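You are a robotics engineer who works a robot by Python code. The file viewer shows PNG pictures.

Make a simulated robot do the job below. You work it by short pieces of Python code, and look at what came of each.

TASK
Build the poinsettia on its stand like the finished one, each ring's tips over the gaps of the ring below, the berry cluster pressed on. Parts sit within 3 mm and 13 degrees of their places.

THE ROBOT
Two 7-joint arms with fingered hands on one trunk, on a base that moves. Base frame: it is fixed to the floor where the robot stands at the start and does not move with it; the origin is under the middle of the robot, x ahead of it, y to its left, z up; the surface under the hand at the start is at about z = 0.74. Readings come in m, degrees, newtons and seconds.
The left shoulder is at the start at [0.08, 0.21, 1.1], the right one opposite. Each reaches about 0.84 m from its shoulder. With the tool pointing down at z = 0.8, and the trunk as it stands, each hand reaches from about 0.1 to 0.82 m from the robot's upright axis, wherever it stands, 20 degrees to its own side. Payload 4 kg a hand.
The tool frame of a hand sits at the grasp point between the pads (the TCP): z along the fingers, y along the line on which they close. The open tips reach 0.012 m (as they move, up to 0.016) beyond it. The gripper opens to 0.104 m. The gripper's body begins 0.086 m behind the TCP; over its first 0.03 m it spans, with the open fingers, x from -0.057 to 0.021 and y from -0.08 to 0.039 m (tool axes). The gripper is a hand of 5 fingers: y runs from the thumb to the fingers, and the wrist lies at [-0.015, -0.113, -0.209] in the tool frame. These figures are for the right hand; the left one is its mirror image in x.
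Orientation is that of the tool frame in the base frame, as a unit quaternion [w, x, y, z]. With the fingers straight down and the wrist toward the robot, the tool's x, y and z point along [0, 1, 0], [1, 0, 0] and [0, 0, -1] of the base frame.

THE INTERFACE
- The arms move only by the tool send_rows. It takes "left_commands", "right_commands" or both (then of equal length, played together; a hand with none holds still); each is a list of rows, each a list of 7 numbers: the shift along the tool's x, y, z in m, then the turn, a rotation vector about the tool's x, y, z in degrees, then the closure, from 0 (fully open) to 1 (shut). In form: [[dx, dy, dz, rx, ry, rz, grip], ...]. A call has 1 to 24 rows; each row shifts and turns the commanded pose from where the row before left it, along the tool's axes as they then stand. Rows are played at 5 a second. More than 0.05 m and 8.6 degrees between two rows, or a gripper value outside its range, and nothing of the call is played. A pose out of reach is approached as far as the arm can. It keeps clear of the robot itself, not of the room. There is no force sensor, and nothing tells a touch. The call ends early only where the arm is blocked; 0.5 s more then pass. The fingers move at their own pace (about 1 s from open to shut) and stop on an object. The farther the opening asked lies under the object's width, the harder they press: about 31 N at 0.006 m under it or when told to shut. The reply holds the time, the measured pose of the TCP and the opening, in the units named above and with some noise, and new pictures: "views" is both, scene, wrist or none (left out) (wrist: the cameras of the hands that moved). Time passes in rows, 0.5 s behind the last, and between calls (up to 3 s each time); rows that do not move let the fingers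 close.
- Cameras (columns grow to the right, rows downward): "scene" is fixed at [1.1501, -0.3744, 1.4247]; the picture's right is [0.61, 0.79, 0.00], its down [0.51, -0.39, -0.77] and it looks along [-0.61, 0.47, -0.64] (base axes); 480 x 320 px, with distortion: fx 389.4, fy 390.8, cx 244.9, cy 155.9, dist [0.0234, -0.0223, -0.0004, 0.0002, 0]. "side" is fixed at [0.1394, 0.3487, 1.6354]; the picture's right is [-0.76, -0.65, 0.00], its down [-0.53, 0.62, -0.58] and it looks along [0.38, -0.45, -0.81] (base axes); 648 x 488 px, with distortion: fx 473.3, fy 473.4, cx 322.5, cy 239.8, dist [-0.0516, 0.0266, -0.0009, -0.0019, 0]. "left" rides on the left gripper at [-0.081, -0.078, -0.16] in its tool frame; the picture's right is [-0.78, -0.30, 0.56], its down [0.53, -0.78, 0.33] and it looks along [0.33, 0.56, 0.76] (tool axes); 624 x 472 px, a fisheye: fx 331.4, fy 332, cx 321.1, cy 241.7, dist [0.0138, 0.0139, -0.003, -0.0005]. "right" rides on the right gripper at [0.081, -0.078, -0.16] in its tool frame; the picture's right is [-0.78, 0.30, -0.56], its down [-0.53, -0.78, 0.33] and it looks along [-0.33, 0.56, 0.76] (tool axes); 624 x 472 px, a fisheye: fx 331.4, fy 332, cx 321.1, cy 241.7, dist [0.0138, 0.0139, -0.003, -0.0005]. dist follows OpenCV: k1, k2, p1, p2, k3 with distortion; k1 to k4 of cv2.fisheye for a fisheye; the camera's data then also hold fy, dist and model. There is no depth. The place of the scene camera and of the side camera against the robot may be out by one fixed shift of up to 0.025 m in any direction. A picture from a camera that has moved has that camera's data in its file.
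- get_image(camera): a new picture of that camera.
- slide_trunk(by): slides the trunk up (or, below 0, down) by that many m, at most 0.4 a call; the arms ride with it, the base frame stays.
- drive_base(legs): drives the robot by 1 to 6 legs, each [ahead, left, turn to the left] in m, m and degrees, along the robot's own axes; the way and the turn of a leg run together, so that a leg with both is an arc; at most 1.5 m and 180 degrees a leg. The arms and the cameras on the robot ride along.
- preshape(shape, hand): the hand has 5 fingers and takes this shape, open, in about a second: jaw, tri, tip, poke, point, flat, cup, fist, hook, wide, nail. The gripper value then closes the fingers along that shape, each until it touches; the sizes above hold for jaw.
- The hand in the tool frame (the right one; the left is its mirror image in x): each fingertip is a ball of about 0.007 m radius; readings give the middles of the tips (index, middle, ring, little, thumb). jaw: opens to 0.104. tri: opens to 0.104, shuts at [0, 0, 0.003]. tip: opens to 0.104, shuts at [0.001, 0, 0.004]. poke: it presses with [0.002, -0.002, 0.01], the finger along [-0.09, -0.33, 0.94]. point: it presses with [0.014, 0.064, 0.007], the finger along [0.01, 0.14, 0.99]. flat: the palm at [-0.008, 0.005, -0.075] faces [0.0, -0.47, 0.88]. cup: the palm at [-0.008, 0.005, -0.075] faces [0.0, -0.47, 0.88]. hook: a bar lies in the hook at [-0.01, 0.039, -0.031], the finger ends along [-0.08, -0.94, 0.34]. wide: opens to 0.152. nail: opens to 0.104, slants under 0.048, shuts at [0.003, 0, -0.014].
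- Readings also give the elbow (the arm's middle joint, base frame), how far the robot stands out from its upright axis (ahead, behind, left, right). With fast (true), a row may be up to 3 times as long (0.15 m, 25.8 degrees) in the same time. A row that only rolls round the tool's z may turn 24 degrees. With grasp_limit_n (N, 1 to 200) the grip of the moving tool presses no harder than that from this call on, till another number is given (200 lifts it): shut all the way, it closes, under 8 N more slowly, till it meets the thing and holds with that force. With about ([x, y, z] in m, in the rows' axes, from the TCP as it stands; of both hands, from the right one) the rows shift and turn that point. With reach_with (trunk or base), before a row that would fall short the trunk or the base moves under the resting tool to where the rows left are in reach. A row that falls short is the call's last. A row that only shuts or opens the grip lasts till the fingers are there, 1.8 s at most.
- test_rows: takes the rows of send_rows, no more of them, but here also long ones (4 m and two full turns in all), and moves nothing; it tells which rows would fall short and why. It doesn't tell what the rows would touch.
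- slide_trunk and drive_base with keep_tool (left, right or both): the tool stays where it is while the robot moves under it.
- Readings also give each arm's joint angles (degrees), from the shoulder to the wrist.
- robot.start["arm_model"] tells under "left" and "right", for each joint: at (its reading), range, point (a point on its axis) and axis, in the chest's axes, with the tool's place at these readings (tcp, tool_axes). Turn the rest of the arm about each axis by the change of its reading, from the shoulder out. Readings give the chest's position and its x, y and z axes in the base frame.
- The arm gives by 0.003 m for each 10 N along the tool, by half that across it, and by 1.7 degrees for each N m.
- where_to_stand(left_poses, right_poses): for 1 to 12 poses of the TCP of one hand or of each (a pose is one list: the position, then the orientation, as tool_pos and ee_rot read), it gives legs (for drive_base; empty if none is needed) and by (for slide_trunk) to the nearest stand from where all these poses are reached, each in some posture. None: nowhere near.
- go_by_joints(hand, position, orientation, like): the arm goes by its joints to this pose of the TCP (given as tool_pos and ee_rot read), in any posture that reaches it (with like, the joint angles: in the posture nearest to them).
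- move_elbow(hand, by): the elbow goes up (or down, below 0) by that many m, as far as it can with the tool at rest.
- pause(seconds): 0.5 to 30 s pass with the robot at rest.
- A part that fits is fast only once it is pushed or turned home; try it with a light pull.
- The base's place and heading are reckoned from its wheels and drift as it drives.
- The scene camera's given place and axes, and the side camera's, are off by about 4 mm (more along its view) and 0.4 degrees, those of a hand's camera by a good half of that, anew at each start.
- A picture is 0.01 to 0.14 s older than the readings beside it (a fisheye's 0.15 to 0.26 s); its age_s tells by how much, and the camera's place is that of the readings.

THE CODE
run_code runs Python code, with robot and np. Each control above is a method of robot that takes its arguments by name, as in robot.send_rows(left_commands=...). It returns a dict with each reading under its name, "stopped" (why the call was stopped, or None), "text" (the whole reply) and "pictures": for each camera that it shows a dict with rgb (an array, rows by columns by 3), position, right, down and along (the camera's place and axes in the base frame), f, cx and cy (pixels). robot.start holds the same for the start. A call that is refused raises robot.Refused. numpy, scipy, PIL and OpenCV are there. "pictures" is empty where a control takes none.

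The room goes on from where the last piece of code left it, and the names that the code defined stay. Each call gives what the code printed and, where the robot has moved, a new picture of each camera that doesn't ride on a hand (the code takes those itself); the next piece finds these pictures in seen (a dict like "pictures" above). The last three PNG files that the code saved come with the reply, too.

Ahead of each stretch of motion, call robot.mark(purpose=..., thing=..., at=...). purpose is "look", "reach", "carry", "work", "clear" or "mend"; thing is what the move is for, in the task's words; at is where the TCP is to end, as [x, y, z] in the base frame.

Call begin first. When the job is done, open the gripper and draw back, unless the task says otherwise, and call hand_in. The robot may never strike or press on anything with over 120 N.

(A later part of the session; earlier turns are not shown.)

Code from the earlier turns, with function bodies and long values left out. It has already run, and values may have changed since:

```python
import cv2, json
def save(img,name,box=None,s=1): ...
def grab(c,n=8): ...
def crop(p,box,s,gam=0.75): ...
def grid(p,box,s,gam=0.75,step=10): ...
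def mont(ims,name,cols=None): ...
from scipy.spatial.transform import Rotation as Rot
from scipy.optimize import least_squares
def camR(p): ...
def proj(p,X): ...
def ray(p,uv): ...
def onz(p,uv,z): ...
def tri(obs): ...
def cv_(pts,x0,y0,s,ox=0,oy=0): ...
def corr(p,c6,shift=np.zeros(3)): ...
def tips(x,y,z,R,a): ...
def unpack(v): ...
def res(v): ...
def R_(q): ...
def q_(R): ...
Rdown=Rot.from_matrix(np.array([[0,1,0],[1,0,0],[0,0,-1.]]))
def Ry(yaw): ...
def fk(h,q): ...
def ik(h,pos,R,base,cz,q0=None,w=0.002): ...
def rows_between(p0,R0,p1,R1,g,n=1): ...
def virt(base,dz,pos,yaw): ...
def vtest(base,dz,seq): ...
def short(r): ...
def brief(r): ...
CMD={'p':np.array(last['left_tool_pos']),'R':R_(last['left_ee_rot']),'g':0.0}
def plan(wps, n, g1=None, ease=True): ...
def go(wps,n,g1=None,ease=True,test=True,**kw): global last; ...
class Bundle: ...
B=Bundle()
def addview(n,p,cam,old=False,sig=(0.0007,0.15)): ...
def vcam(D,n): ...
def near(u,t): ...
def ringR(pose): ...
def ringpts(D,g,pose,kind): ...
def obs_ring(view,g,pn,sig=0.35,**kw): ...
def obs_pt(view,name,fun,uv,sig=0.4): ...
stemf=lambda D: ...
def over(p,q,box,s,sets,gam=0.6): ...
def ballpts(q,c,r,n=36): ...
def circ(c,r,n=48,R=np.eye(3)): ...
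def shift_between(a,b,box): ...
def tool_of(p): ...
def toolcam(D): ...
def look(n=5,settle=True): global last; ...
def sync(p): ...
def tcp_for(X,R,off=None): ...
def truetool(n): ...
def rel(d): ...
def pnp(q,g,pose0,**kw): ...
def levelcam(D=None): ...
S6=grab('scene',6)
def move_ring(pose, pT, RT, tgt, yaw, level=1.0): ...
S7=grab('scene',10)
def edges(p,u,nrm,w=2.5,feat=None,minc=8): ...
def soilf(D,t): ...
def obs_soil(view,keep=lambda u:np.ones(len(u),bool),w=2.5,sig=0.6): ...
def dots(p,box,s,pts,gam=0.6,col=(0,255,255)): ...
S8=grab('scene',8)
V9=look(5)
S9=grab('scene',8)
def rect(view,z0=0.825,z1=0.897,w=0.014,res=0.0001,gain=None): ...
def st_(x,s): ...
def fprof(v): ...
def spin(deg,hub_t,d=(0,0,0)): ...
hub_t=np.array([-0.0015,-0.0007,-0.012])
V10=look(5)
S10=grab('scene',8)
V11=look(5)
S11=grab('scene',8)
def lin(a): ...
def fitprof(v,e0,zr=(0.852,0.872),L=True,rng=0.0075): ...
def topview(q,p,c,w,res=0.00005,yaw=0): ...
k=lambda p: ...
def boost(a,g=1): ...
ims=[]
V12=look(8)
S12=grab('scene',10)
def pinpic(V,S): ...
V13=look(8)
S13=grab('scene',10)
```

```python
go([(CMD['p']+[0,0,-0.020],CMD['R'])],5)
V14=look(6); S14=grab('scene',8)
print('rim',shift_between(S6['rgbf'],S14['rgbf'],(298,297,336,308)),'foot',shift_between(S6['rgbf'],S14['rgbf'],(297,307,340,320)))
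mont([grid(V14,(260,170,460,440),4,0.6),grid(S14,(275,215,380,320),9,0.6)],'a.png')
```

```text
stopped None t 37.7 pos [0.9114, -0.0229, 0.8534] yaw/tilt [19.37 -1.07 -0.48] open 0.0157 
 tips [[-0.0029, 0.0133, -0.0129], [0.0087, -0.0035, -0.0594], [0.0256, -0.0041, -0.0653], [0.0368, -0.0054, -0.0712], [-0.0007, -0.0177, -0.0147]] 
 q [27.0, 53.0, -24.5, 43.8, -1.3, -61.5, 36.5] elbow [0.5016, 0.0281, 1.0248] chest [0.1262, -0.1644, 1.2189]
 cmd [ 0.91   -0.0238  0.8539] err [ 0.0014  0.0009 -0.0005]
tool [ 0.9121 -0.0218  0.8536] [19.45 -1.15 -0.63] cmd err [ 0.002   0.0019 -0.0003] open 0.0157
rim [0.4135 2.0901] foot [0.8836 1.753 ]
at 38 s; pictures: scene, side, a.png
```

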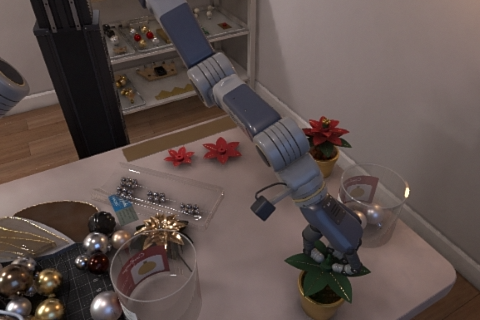

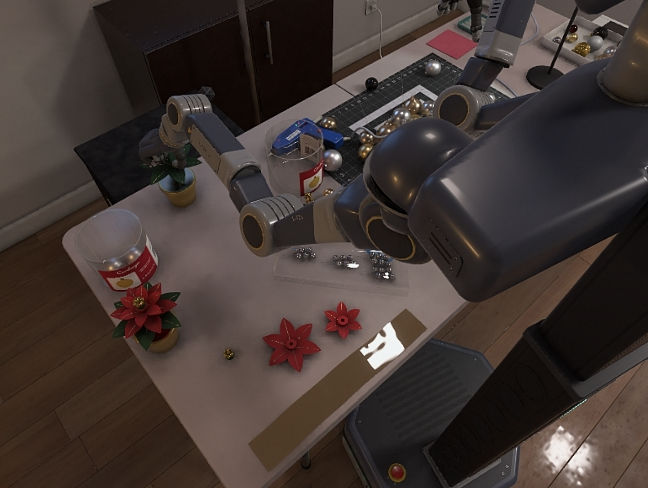

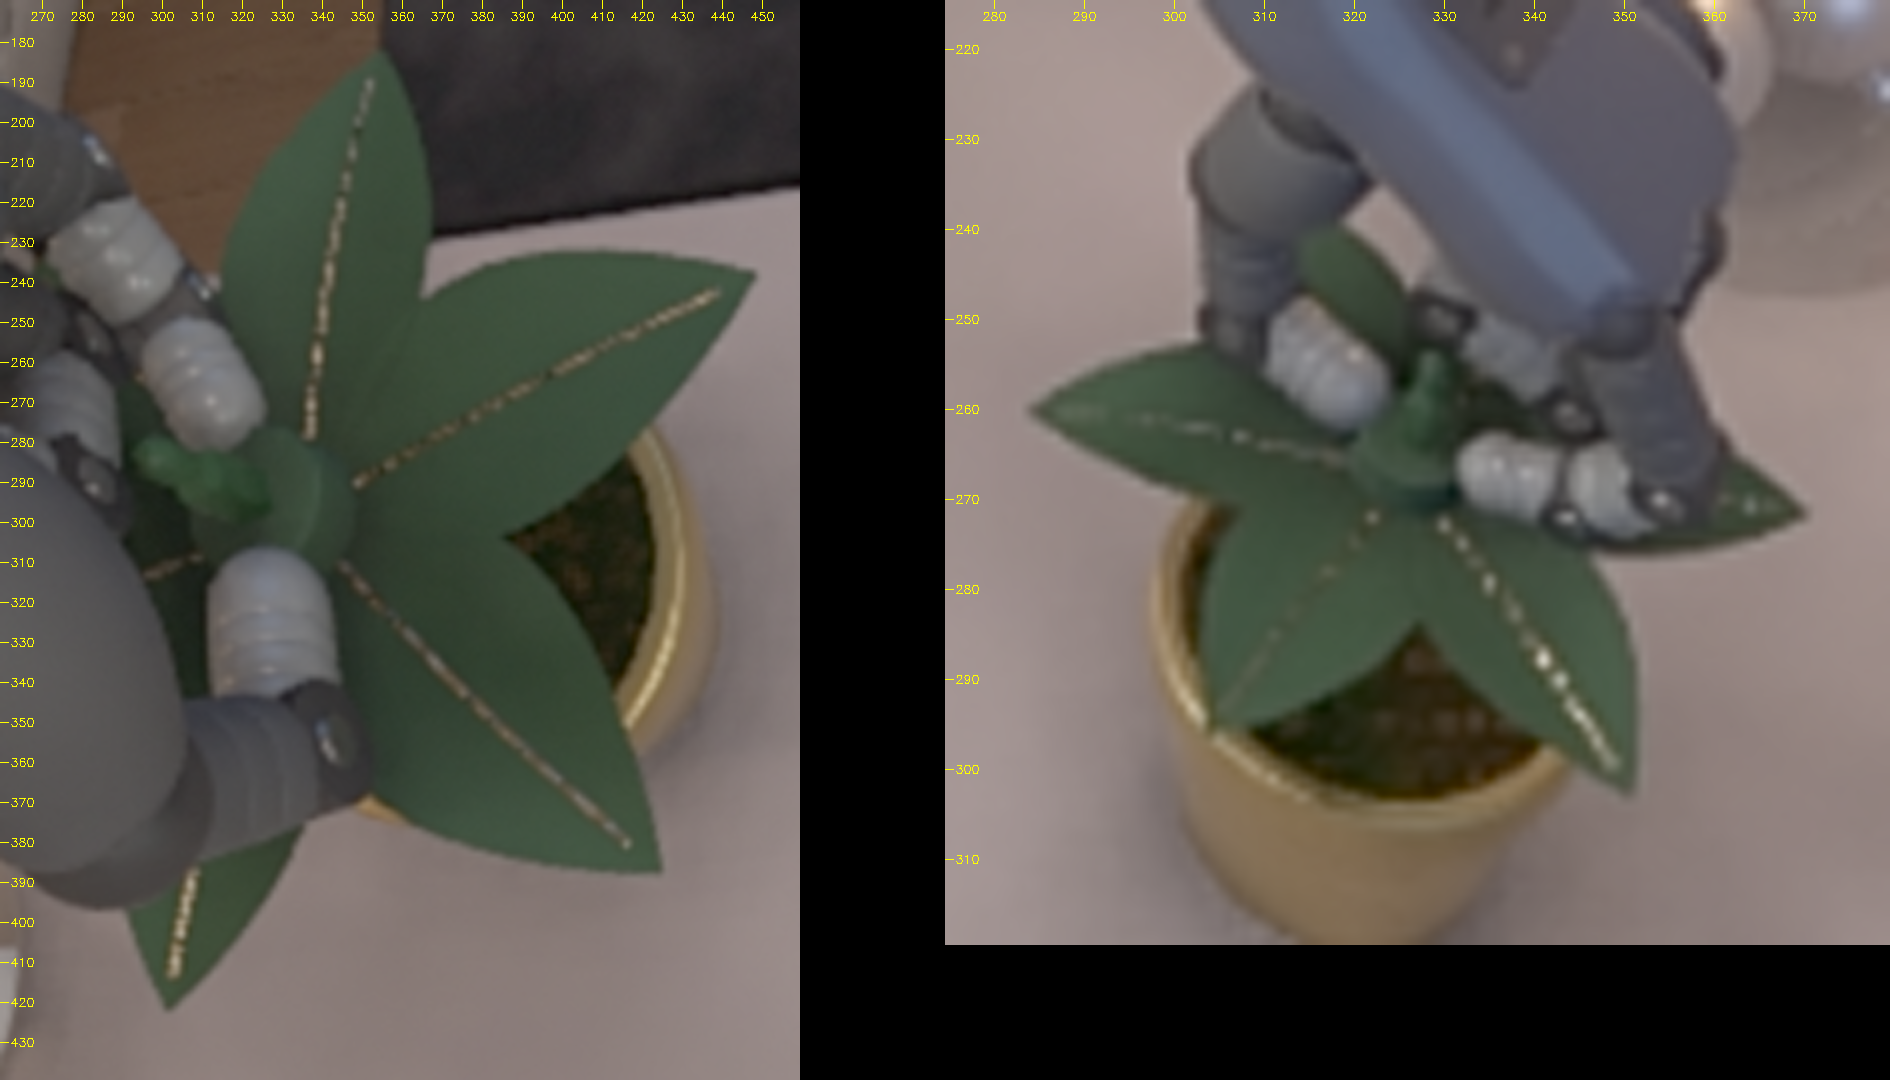

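```python
go([(CMD['p']+[0,0,-0.0145],CMD['R'])],4)
Va=grab('left',3)
robot.mark(purpose='clear',thing='green ring',at=[0.905,-0.022,0.905])
go([(CMD['p'],CMD['R'])],1,0.69,test=False)
V15=look(6); S15=grab('scene',8)
mont([grid(Va,(260,170,460,440),3,0.6),grid(V15,(260,170,460,440),3,0.6),grid(S15,(275,215,380,320),7,0.6)],'a.png')
```

```text
stopped None t 39.2 pos [0.9116, -0.0222, 0.8382] yaw/tilt [19.37 -1.16 -0.54] open 0.0157 
 tips [[-0.0029, 0.0133, -0.0129], [0.0087, -0.0035, -0.0594], [0.0256, -0.0041, -0.0653], [0.0368, -0.0054, -0.0712], [-0.0007, -0.0177, -0.0147]] 
 q [26.8, 52.2, -24.5, 42.4, -1.8, -59.5, 37.1] elbow [0.5, 0.0254, 1.0199] chest [0.1239, -0.1647, 1.2181]
 cmd [ 0.91   -0.0238  0.8394] err [ 0.0016  0.0016 -0.0012]
stopped None t 40.9 pos [0.9115, -0.0222, 0.8388] yaw/tilt [19.37 -1.07 -0.48] open 0.0282 
 tips [[-0.0034, 0.0182, -0.0147], [0.0097, -0.004, -0.0532], [0.0249, -0.0066, -0.0601], [0.0359, -0.0073, -0.0661], [-0.0019, -0.0196, -0.0159]] 
 q [26.7, 52.2, -24.5, 42.2, -1.8, -59.3, 37.1] elbow [0.5, 0.0254, 1.0199] chest [0.124, -0.1645, 1.2181]
 cmd [ 0.91   -0.0238  0.8394] err [ 0.0015  0.0016 -0.0006]
tool [ 0.9104 -0.0228  0.8412] [19.48 -1.13 -0.66] cmd err [0.0003 0.001  0.0017] open 0.032
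at 42 s; pictures: scene, side
```

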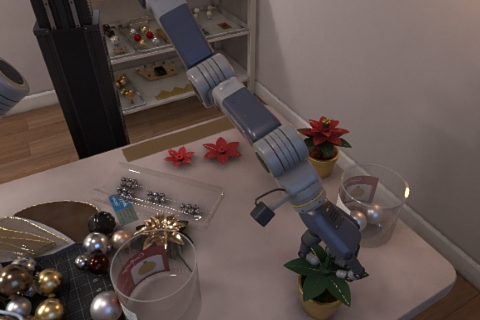

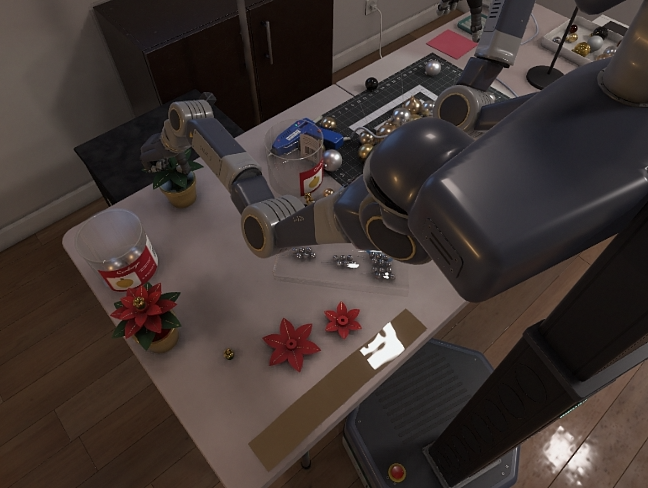

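View /workdir/runs/start0/a.png

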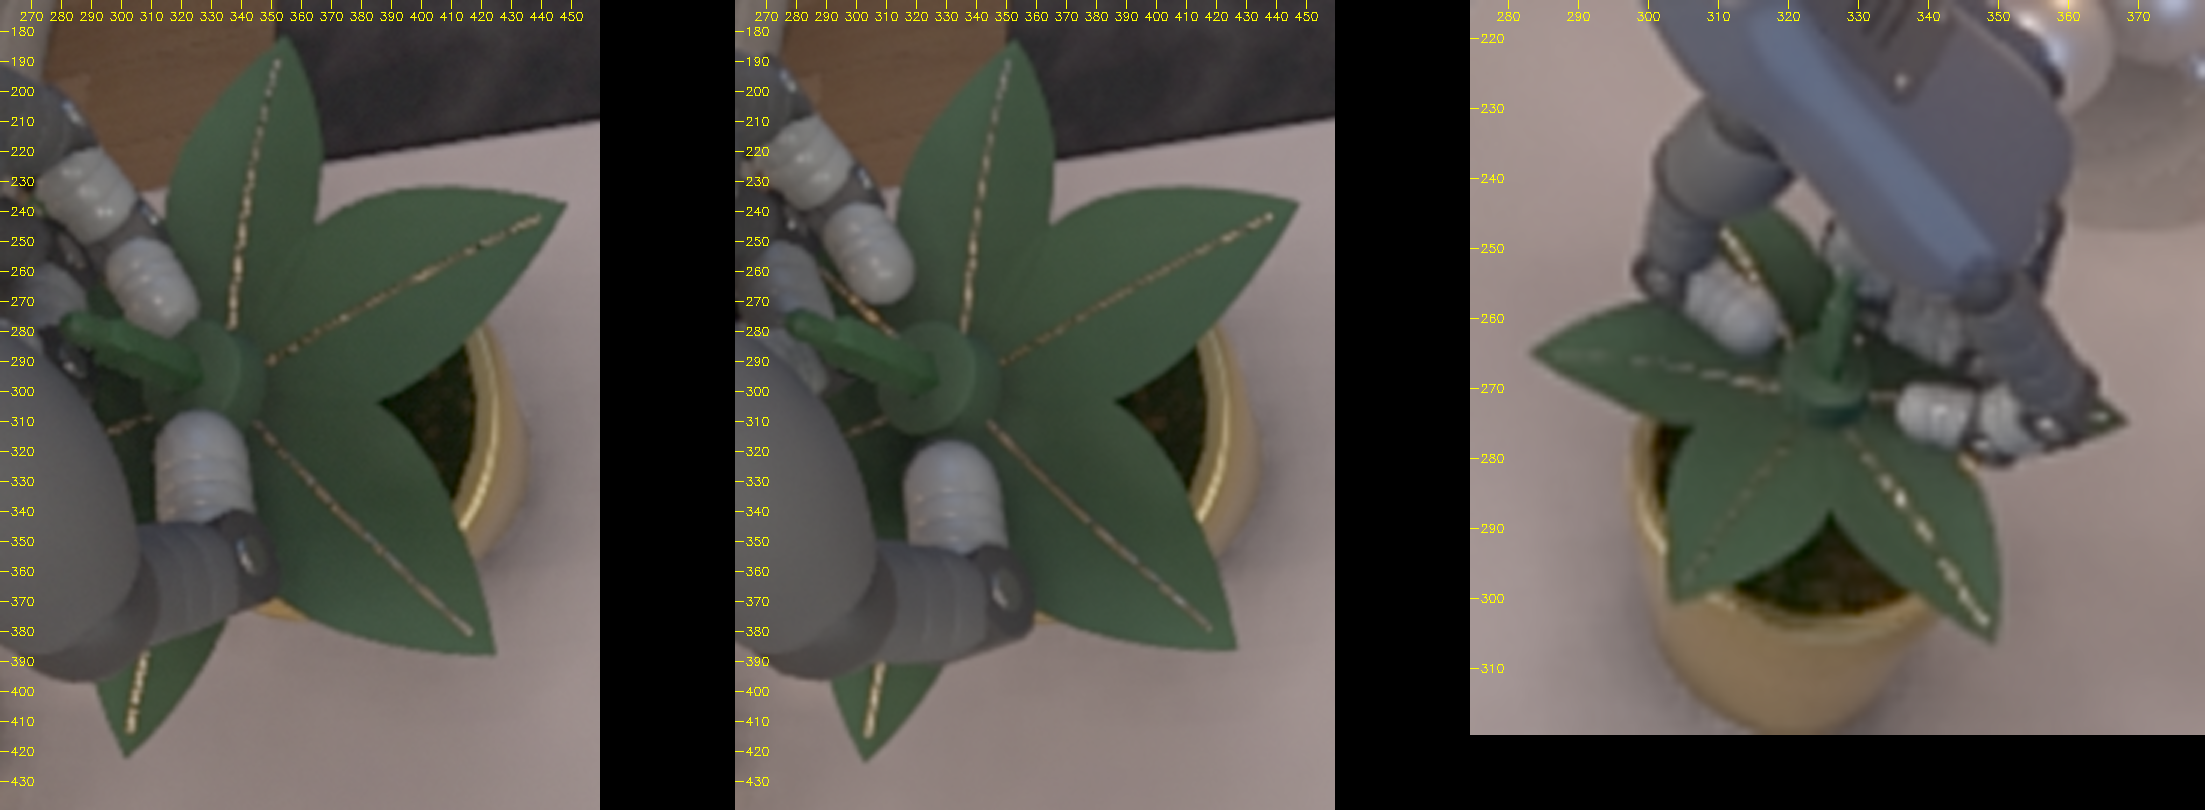

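```python
ims=[]
addview('V15',V15,'left',sig=(0.0009,0.12)); addview('S15',S15,'scene',True)
B.add('s_G',[0.9128,-0.024,0.851,45,0,0])
k=lambda p:cv_(p,260,170,3,735)
obs_ring('V15','G','s_G',sig=0.5,tips=k([(1017,38),(1301,202),(1238,651),(865,763)]),val=k([(1050,225),(1113,402)]))
k=lambda p:cv_(p,275,215,7,1470)
obs_ring('S15','G','s_G',tips=k([(1528,353),(1670,606),(1997,645),(2130,422)]),val=k([(1693,428),(1831,508)]))
B.solve(['s_G','v_V15'],quiet=True); B.show('s_G'); print(np.degrees(B.par['s_G'][4:]))
stem0=B.par['stem'].copy()
B.par['stem']=np.r_[B.par['s_G'][:2],stem0[2:]]
for v in ['V15','S15']:
    im,az,xs,zs=rect(v,0.84,0.897); print(v,az); ims.append(boost(im))
print(fitprof('V15',[-4,0,4,0.6],(0.862,0.872),True,0.006))
B.par['stem']=stem0
q=vcam(B.par,'V15'); ims.append(boost(topview(q,V15,B.par['s_G'][:3],0.014)))
mont(ims,'a.png')
def seq_test(seq):
    p,R=CMD['p'],CMD['R'];rows=[]
    for pos,yaw in seq:
        rows+=rows_between(p,R,np.array(pos),Ry(yaw),0.6); p,R=np.array(pos),Ry(yaw)
    return short(robot.test_rows(left_commands=rows))
M=B.par['t_M'][:2]; S=B.par['t_S'][:2]; stm=B.par['s_G'][:2]
for xy,yp,ypl in [(M,-61.4,44.7),(M,58.6,-15.3),(S,-76,46.4),(S,44,-13.6),(S,-136,-13.6),(S,-16,-45.6)]:
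    print(xy,yp,ypl,seq_test([((*stm,0.905),19),((0.65,0.02,0.87),(19+yp)/2),((*xy,0.79),yp),((*xy,0.735),yp),((*xy,0.78),yp),((0.65,0.02,0.87),(yp+ypl)/2),((*stm,0.90),ypl),((*stm,0.85),ypl)]))
```

```text
s_G [ 0.9114 -0.0241  0.8525 44.815  -0.0054 -0.0089] +- [0.0004 0.0005 0.0008 0.1706 0.0069 0.0056]
[-0.3102 -0.5125]
V15 62.297946288301226
S15 123.01606826752183
(array([-4.0306, -0.1821,  4.3431,  0.3888]), np.float64(62.297946288301226), np.float64(0.568261303347035))
[0.4293 0.0889] -61.4 44.7 ok
[0.4293 0.0889] 58.6 -15.3 ok
[ 0.3843 -0.0198] -76 46.4 ok
[ 0.3843 -0.0198] 44 -13.6 ok
[ 0.3843 -0.0198] -136 -13.6 ok
[ 0.3843 -0.0198] -16 -45.6 ok
at 42 s; pictures: scene, side, a.png
```

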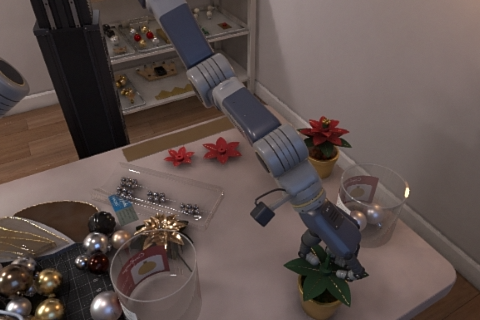

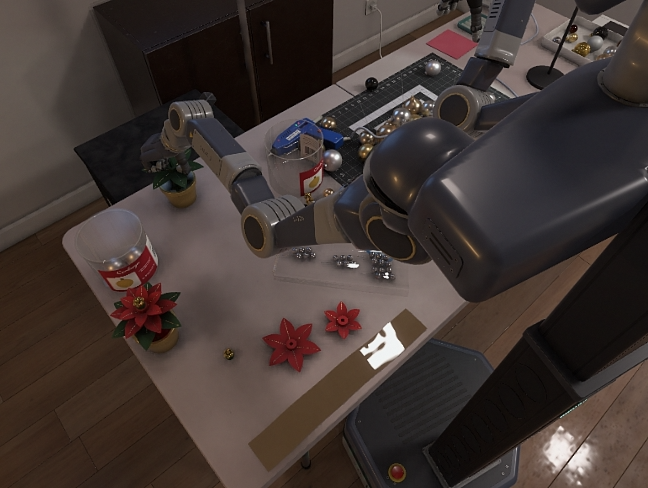

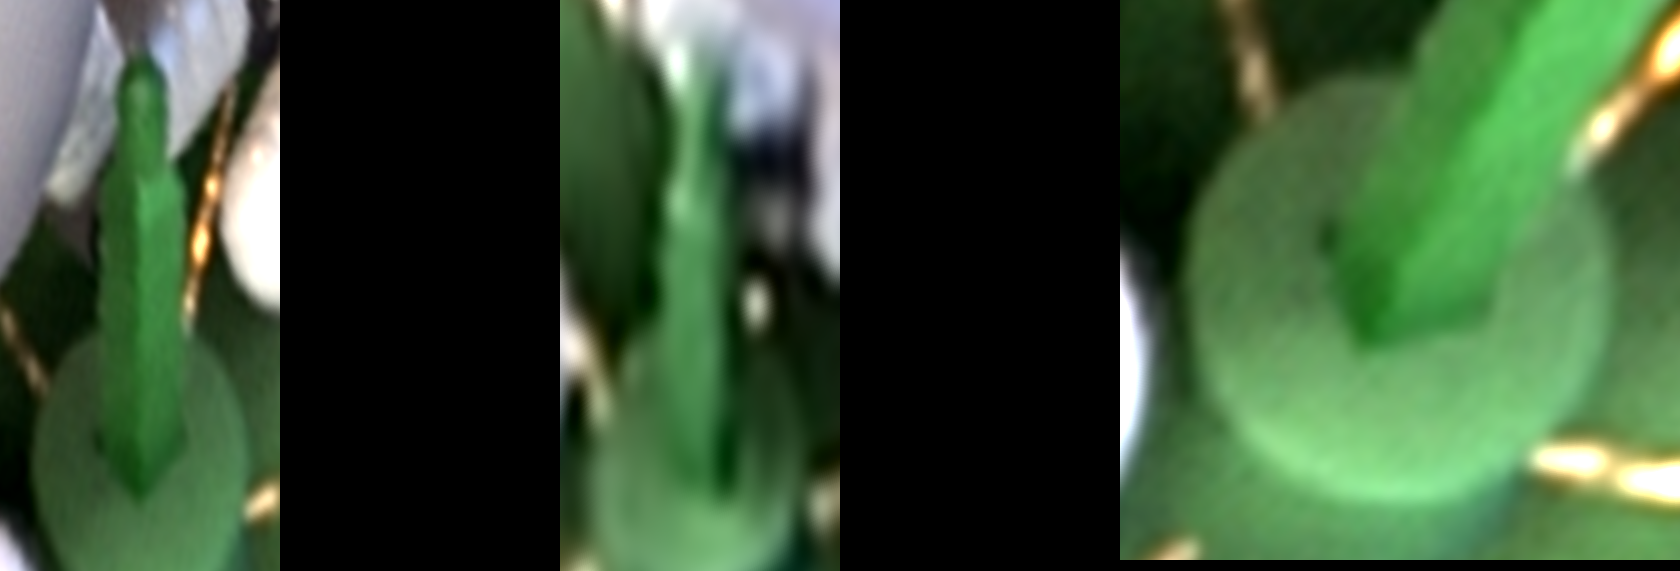

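```python
robot.mark(purpose='clear',thing='green ring',at=[0.908,-0.021,0.905])
p0=CMD['p']+CMD['R'].apply([0.0015,0,0]); R0=CMD['R']
go([(p0+[0,0,0.012],R0),(p0+[0,0,0.066],R0)],5,0.67,grasp_limit_n=20)
Vr=grab('left',4)
m=B.par['t_M']; Rm=Ry(58.6); PIN=np.array([-0.0018,-0.0003,-0.0145])
robot.mark(purpose='reach',thing='large red ring',at=[0.429,0.089,0.74])
go([((0.80,-0.005,0.915),Ry(26)),((0.55,0.06,0.85),Ry(50)),(tcp_for([m[0],m[1],0.795],Rm),Rm),(tcp_for([m[0],m[1],0.763],Rm),Rm)],20)
V16=look(6); S16=grab('scene',10); D16=grab('side',8)
mont([grid(V16,(230,180,450,420),5,0.6)],'a.png')
mont([grid(S16,(275,235,380,320),9,0.6),grid(D16,(140,140,220,215),10,0.6)],'b.png')
mont([grid(Vr,(290,210,470,420),5,0.6)],'c.png')
```

```text
stopped None t 43.8 pos [0.9099, -0.0217, 0.9059] yaw/tilt [19.37 -1.16 -0.54] open 0.0338 
 tips [[-0.0019, 0.0239, -0.0141], [0.0089, -0.0033, -0.0468], [0.0253, -0.0073, -0.0556], [0.0362, -0.0082, -0.0604], [-0.0023, -0.0247, -0.0154]] 
 q [27.4, 55.2, -23.1, 49.9, -0.5, -69.4, 34.1] elbow [0.5095, 0.0271, 1.0344] chest [0.124, -0.1646, 1.2181]
 cmd [ 0.9095 -0.0224  0.9054] err [0.0004 0.0007 0.0005]
stopped None t 49.4 pos [0.4289, 0.0899, 0.7488] yaw/tilt [59.04  0.17 -0.19] open 0.0338 
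 tips [[-0.0019, 0.0239, -0.0141], [0.0089, -0.0033, -0.0468], [0.0253, -0.0073, -0.0556], [0.0362, -0.0082, -0.0604], [-0.0023, -0.0247, -0.0154]] 
 q [18.8, -42.0, 1.8, 118.6, -35.0, -61.9, 74.2] elbow [0.0625, 0.0116, 1.0105] chest [0.1225, -0.1635, 1.2196]
 cmd [0.428  0.0901 0.7485] err [ 0.0009 -0.0002  0.0003]
tool [0.4279 0.0907 0.749 ] [58.9   0.11 -0.33] cmd err [-0.0001  0.0005  0.0005] open 0.0338
at 50 s; pictures: scene, side, a.png, b.png, c.png
```

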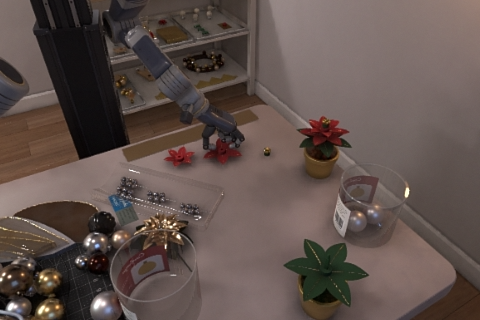

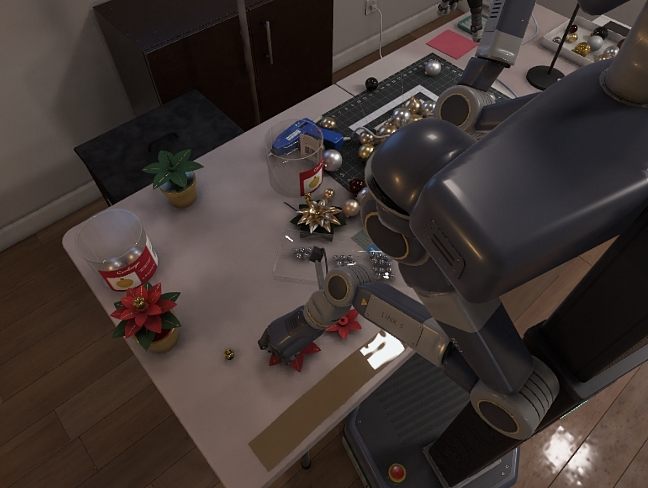

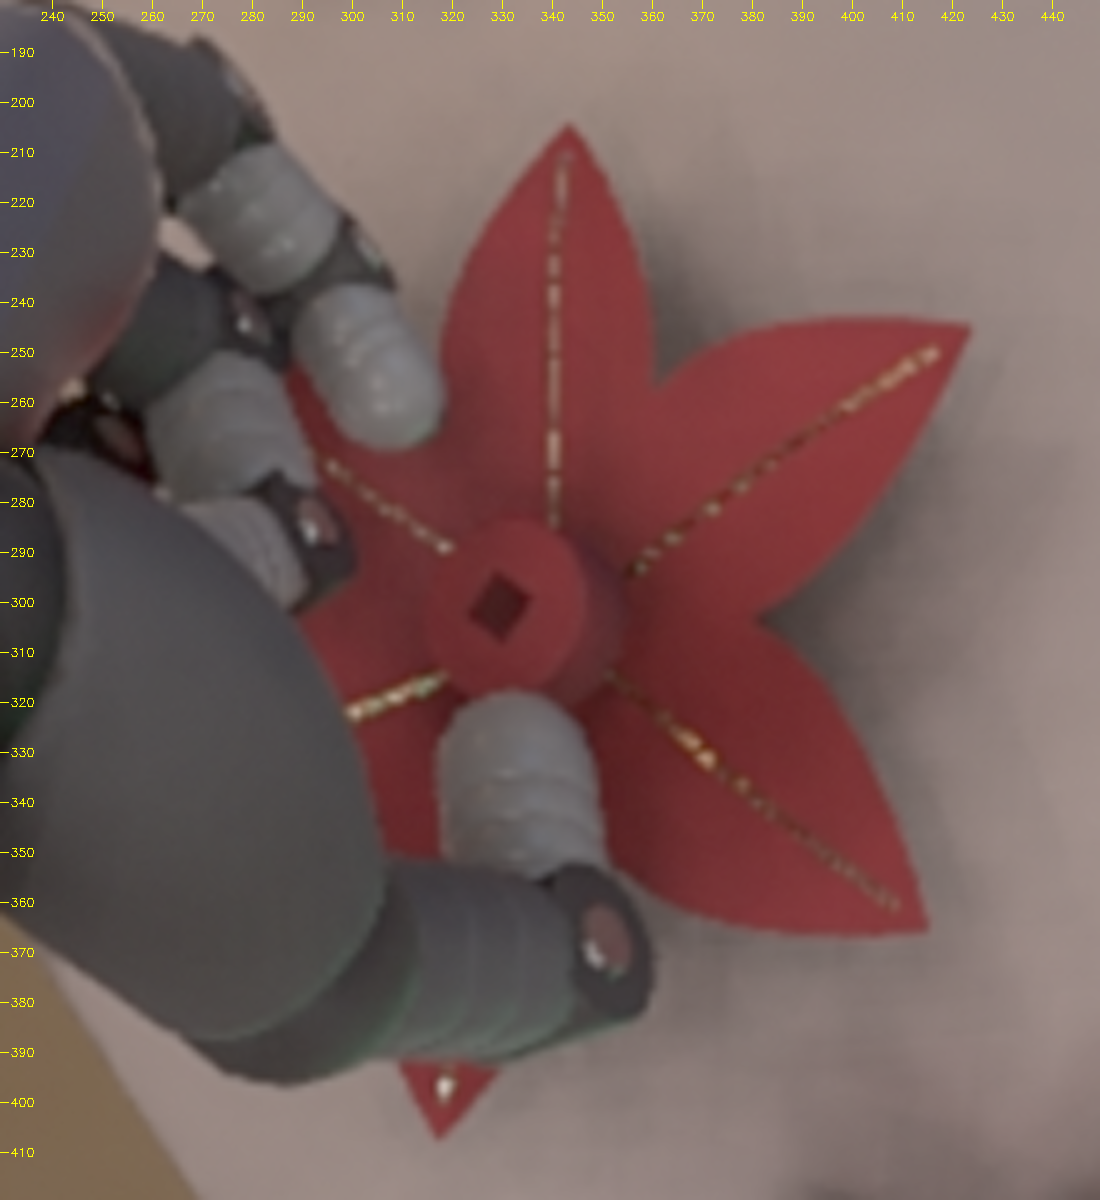

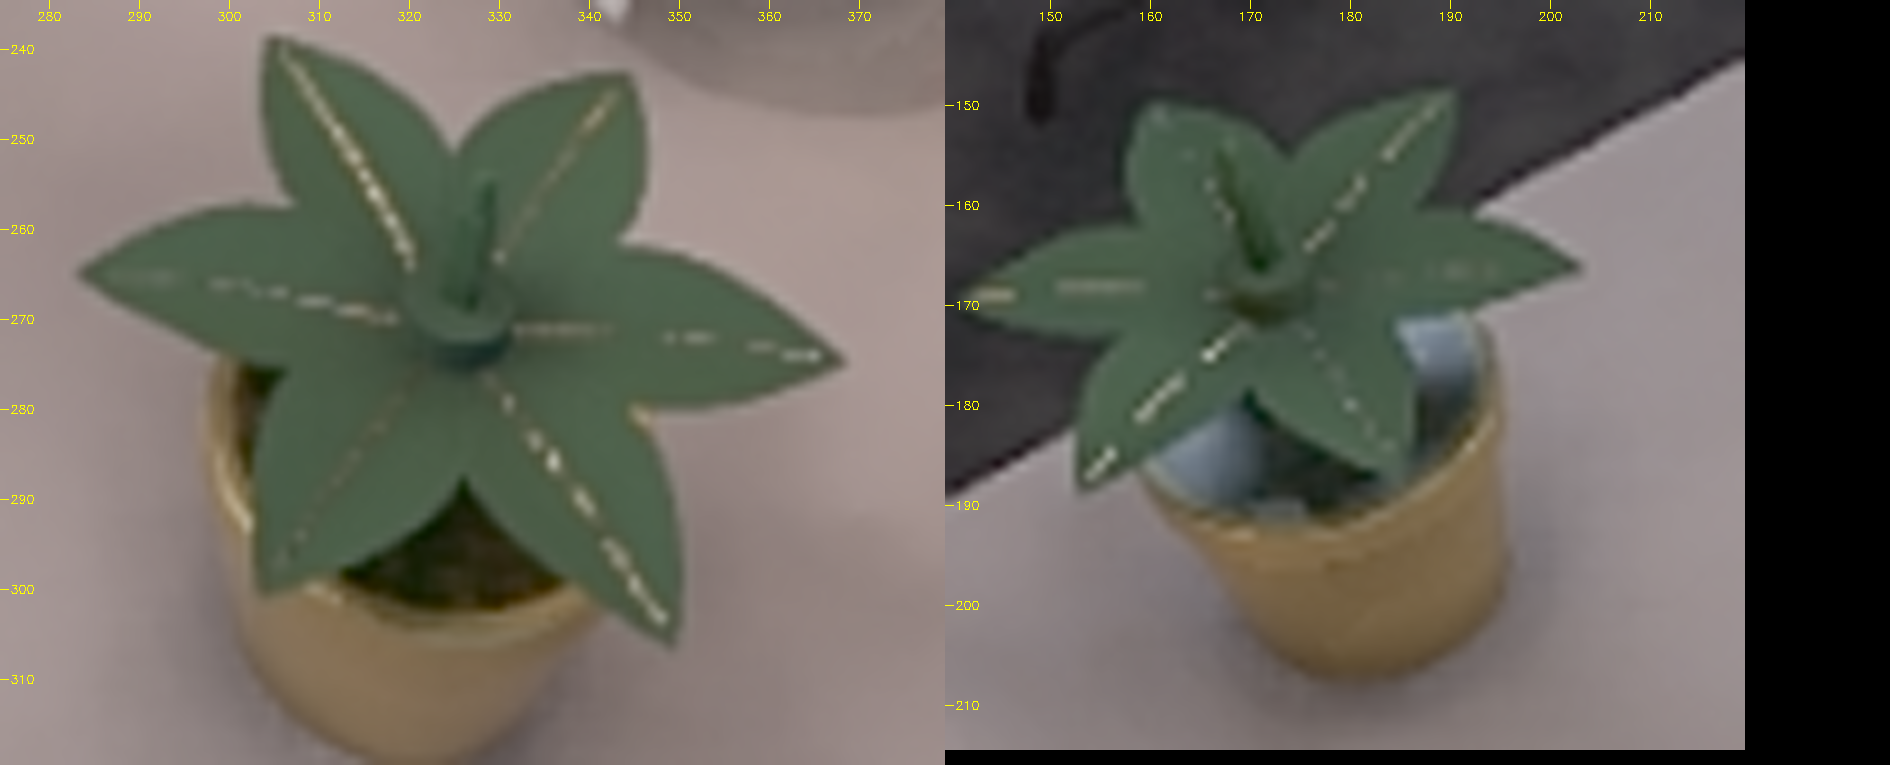

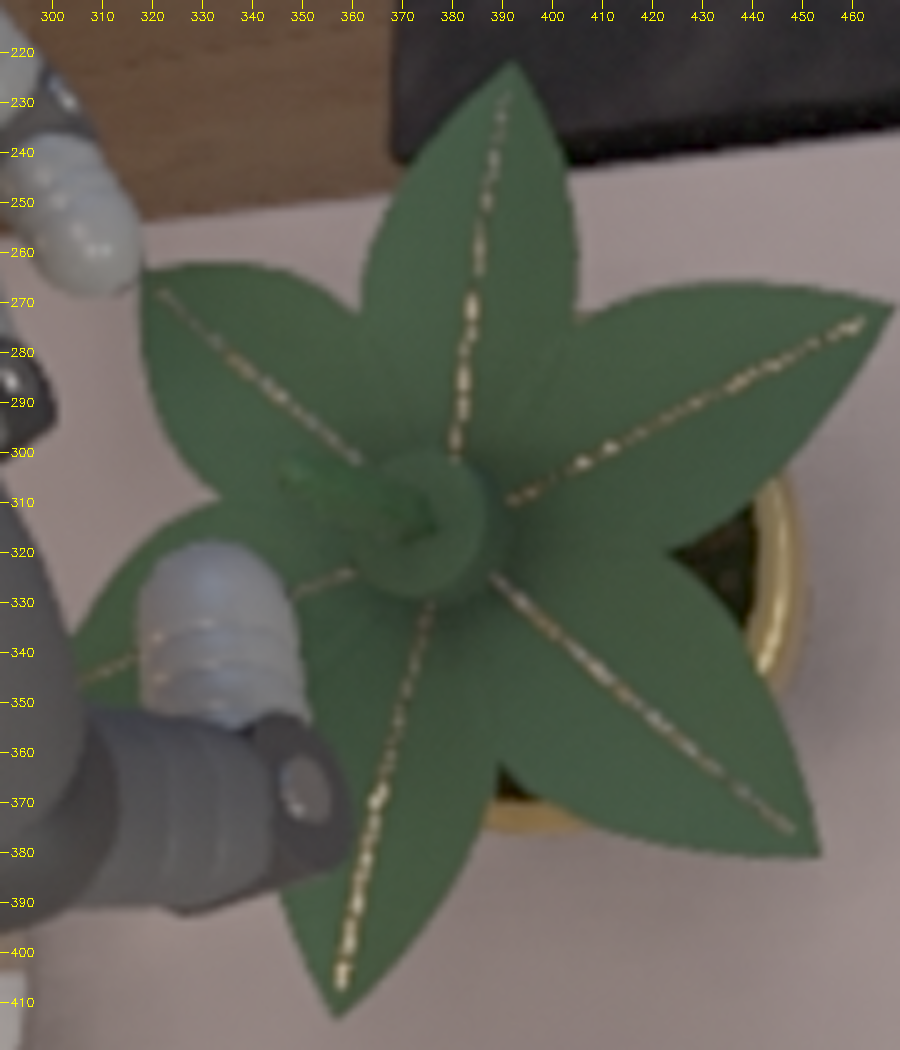

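```python
lc=levelcam(); k=lambda p:cv_(p,230,180,5)
o16=dict(tips=k([(569,121),(974,326),(929,932),(439,1141)]),val=k([(655,388),(758,620)]),corn=k([(500,570),(531,604),(499,643),(467,609)]))
h=pnp(lc,'M',[0,-0.002,0.004,30,0,0],**o16)
def pnp_level(p,g,pose0,**kw):
    # ring level in the base frame; result in the hand's level frame
    q=corr(p,B.par['m_left'])
    o=least_squares(lambda v:np.concatenate([near(proj(q,ringpts(B.par,g,v,kind)),t).ravel() for kind,t in kw.items()]),pose0,x_scale='jac')
    print('base',o.x,'in tool',p['Rt'].T@(o.x[:3]-p['tcp']),'rms %.2f'%np.sqrt(np.mean(o.fun**2))); return o.x
pm=pnp_level(V16,'M',B.par['t_M'],**o16)
```

```text
M pose [-0.002  -0.0005  0.0034] yaw 29.6 tilt [-0.19 -0.67] rms 0.52
base [ 0.4273  0.0886  0.7525 28.5996] in tool [-0.0005 -0.0021 -0.0034] rms 0.54
at 50 s; pictures: none, as the robot has not moved
```

```python
go([(rel([0.0015,-0.0016,0.006]),CMD['R']),(rel([0.0015,-0.0016,0.0126]),CMD['R'])],3)
go([(CMD['p'],CMD['R'])],1,1.0,test=False,grasp_limit_n=7)
V17=look(3)
mont([grid(V17,(230,180,450,420),4,0.6)],'a.png')
```

```text
stopped None t 50.9 pos [0.4272, 0.0914, 0.7418] yaw/tilt [58.93 -0.36  0.02] open 0.0351 
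 tips [[-0.0017, 0.0239, -0.0148], [0.0089, -0.0033, -0.0468], [0.0253, -0.0073, -0.0556], [0.0362, -0.0082, -0.0604], [-0.0016, -0.0248, -0.0168]] 
 q [19.1, -42.0, 1.4, 116.8, -36.4, -60.4, 75.9] elbow [0.0586, 0.0113, 1.0085] chest [0.1213, -0.1649, 1.2201]
 cmd [0.4258 0.0896 0.7359] err [0.0014 0.0018 0.0059]
stopped None t 51.6 pos [0.4272, 0.0879, 0.7407] yaw/tilt [58.79 -0.22 -0.06] open 0.0264 
 tips [[-0.0032, 0.0182, -0.0152], [0.0089, -0.0033, -0.0468], [0.0253, -0.0073, -0.0556], [0.0362, -0.0082, -0.0604], [-0.0021, -0.0211, -0.015]] 
 q [19.1, -41.9, 1.3, 116.7, -36.3, -60.3, 75.9] elbow [0.0586, 0.0113, 1.0085] chest [0.1218, -0.1649, 1.2198]
 cmd [0.4258 0.0896 0.7359] err [ 0.0014 -0.0017  0.0048]
tool [0.4293 0.0895 0.7411] [58.82 -0.44 -0.15] cmd err [ 0.0035 -0.0001  0.0052] open 0.0197
at 52 s; pictures: scene, side, a.png
```

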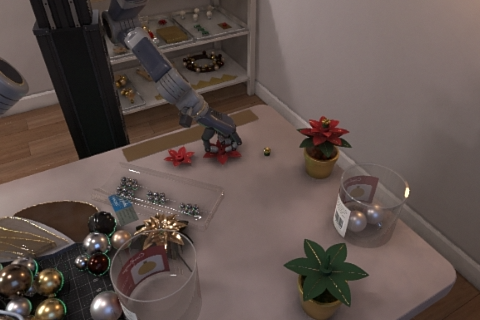

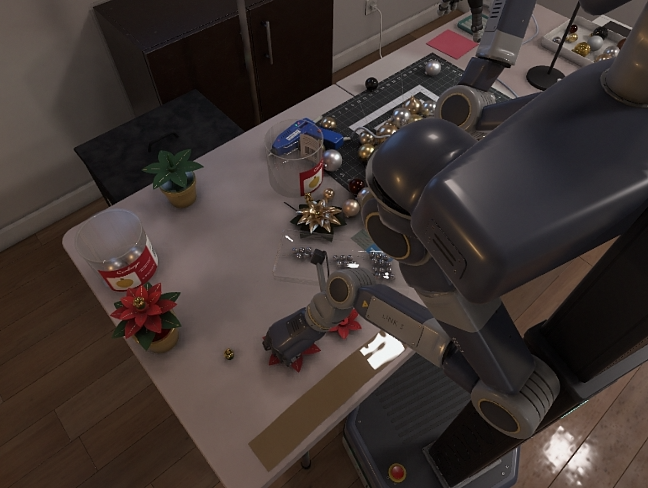

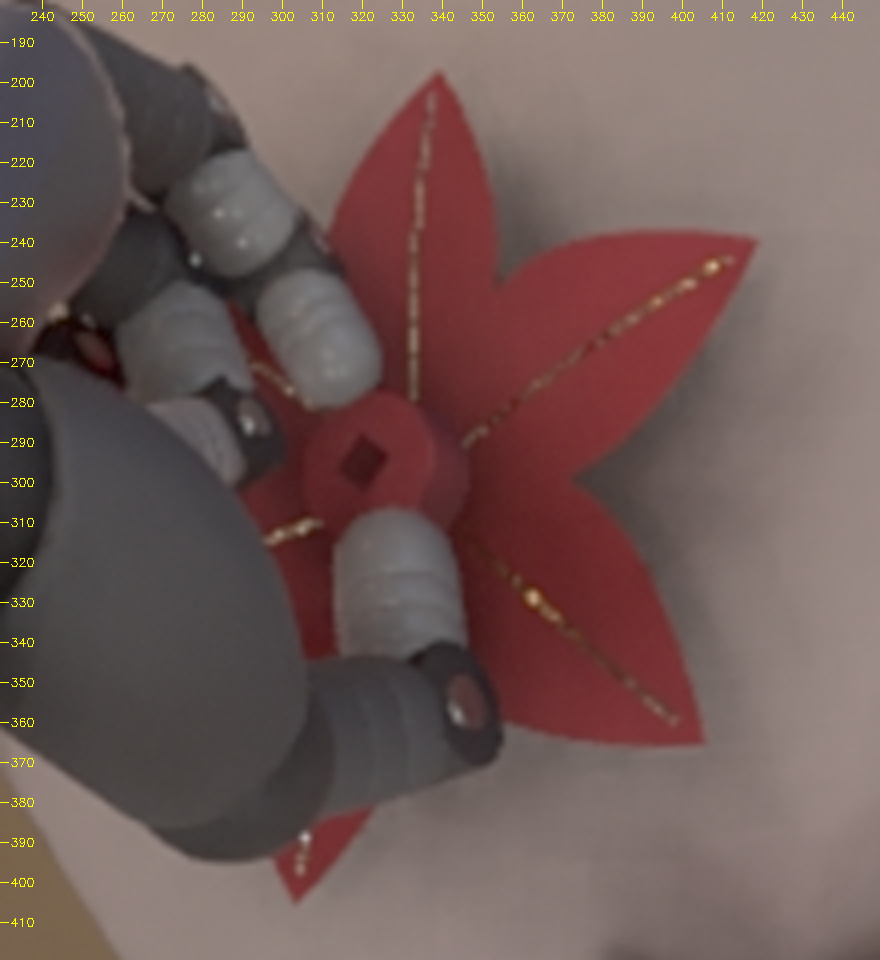

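```python
robot.mark(purpose='carry',thing='large red ring',at=[0.911,-0.024,0.853])
go([(CMD['p']+[0,0,0.035],CMD['R'])],5)
V18=look(5)
mont([grid(V18,(230,180,450,420),5,0.6)],'a.png')
```

```text
stopped None t 53.5 pos [0.4258, 0.0891, 0.7723] yaw/tilt [59.04  0.17 -0.19] open 0.0161 
 tips [[-0.0023, 0.0149, -0.0147], [0.0095, -0.0025, -0.0583], [0.0249, -0.0063, -0.0637], [0.0357, -0.0053, -0.0694], [-0.0037, -0.0164, -0.0148]] 
 q [18.0, -43.4, 2.0, 123.2, -34.0, -65.0, 72.8] elbow [0.0533, 0.0144, 1.0163] chest [0.1225, -0.1635, 1.2197]
 cmd [0.4258 0.0896 0.7709] err [-0.     -0.0005  0.0014]
tool [0.4248 0.089  0.7723] [58.93  0.21 -0.29] cmd err [-0.001  -0.0006  0.0014] open 0.0161
at 54 s; pictures: scene, side, a.png
```

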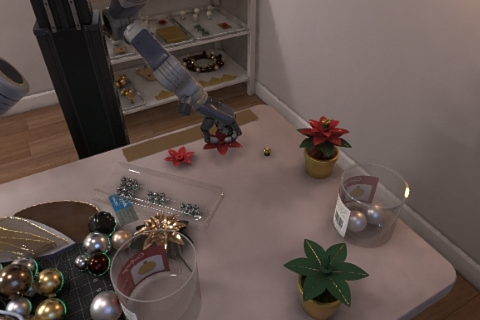

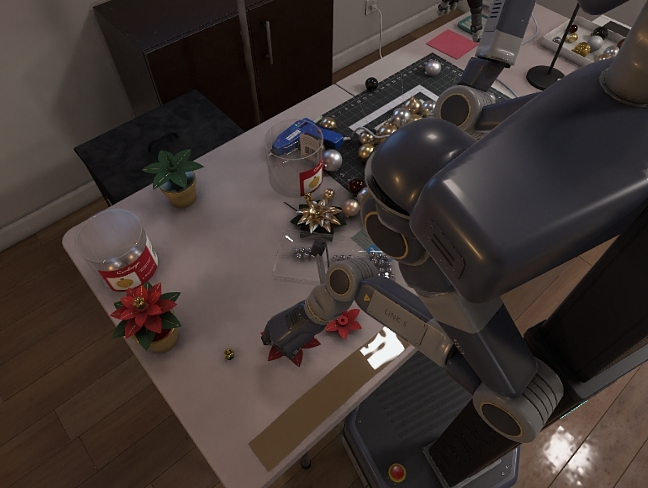

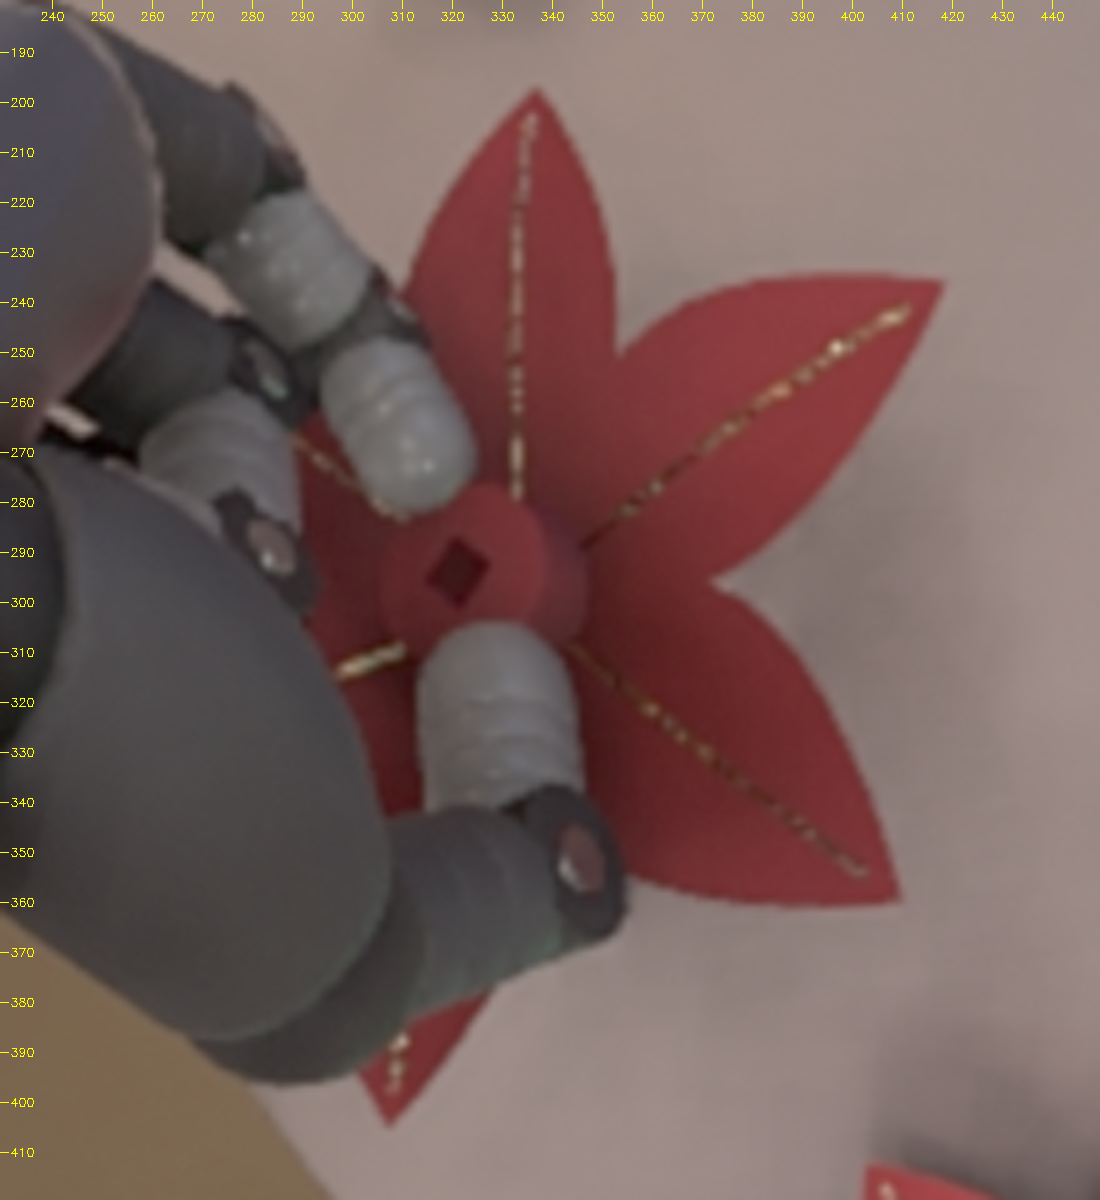

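```python
k=lambda p:cv_(p,230,180,5)
h18=pnp(lc,'M',[0,-0.002,0.012,30,0,0],tips=k([(537,85),(947,282),(903,903),(389,1129)]),val=k([(617,360),(709,583)]),corn=k([(461,535),(491,570),(458,611),(425,574)]))
addview('S16',S16,'scene',True); addview('D16',D16,'side',True); addview('Vr',Vr,'left',sig=(0.001,0.15))
k=lambda p:cv_(p,275,235,9)
obs_ring('S16','G','s_G',tips=k([(267,33),(633,72),(849,362),(676,651),(259,597),(74,273)]),val=k([(298,207),(455,155),(617,243),(631,407),(463,476),(289,368)]))
k=lambda p:cv_(p,140,140,10,945)
obs_ring('D16','G','s_G',sig=0.5,tips=k([(1150,101),(1456,88),(1585,267),(1410,484),(1079,495),(950,296)]))
k=lambda p:cv_(p,290,210,5)
obs_ring('Vr','G','s_G',tips=k([(514,58),(896,305),(821,858),(336,1021),(142,269)]),val=k([(361,318),(577,324),(666,552),(498,761),(222,498)]))
B.solve(['s_G','v_V15','v_Vr'],quiet=True); B.show('s_G'); print(np.degrees(B.par['s_G'][4:]))
def place_cmd(h,tgt,yaw,bias=(0.0015,0.0012,0)):
    # h: pose of the part in the hand's level frame; returns commanded TCP pose that puts it level at tgt with this yaw
    Rl=Rot.from_euler('z',yaw,degrees=True)*Rot.from_matrix(ringR(h)).inv()
    return np.array(tgt)-Rl.apply(h[:3])-np.array(bias), Rl*Rdown
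sG=B.par['s_G']
p1,R1=place_cmd(h18,[sG[0],sG[1],0.9115],13.7); print(p1,(R1*Rdown.inv()).as_euler('zyx',degrees=True))
go([((0.50,0.075,0.835),Ry(48)),((0.72,0.015,0.905),Ry(8)),(p1+[-0.03,0.005,0.004],R1),(p1,R1)],22)
V19=look(8); S19=grab('scene',10)
mont([grid(V19,(270,180,460,430),5,0.6)],'a.png')
mont([grid(S19,(275,205,380,320),10,0.6)],'b.png')
```

```text
M pose [ 0.0003 -0.0008  0.0111] yaw 30.2 tilt [1.14 0.55] rms 0.77
s_G [ 0.9113 -0.0238  0.8522 44.739  -0.0078 -0.0084] +- [0.0002 0.0002 0.0003 0.1034 0.0038 0.0035]
[-0.4468 -0.4807]
[ 0.9098 -0.0244  0.9004] [-16.4714  -0.2042  -1.2529]
stopped None t 59.6 pos [0.9104, -0.0215, 0.8989] yaw/tilt [-16.42   0.12  -1.37] open 0.0157 
 tips [[-0.0043, 0.0149, -0.0124], [0.0091, -0.002, -0.0585], [0.0253, -0.0042, -0.0659], [0.0365, -0.0061, -0.0702], [-0.0018, -0.0169, -0.0155]] 
 q [21.9, 56.0, 9.3, 45.0, 7.9, -66.3, -24.1] elbow [0.5134, -0.0061, 1.0357] chest [0.1248, -0.1635, 1.22]
 cmd [ 0.9098 -0.0244  0.9004] err [ 0.0006  0.0029 -0.0015]
tool [ 0.911  -0.0217  0.9008] [-16.29   0.05  -1.41] cmd err [0.0013 0.0027 0.0004] open 0.0152
at 60 s; pictures: scene, side, a.png, b.png
```

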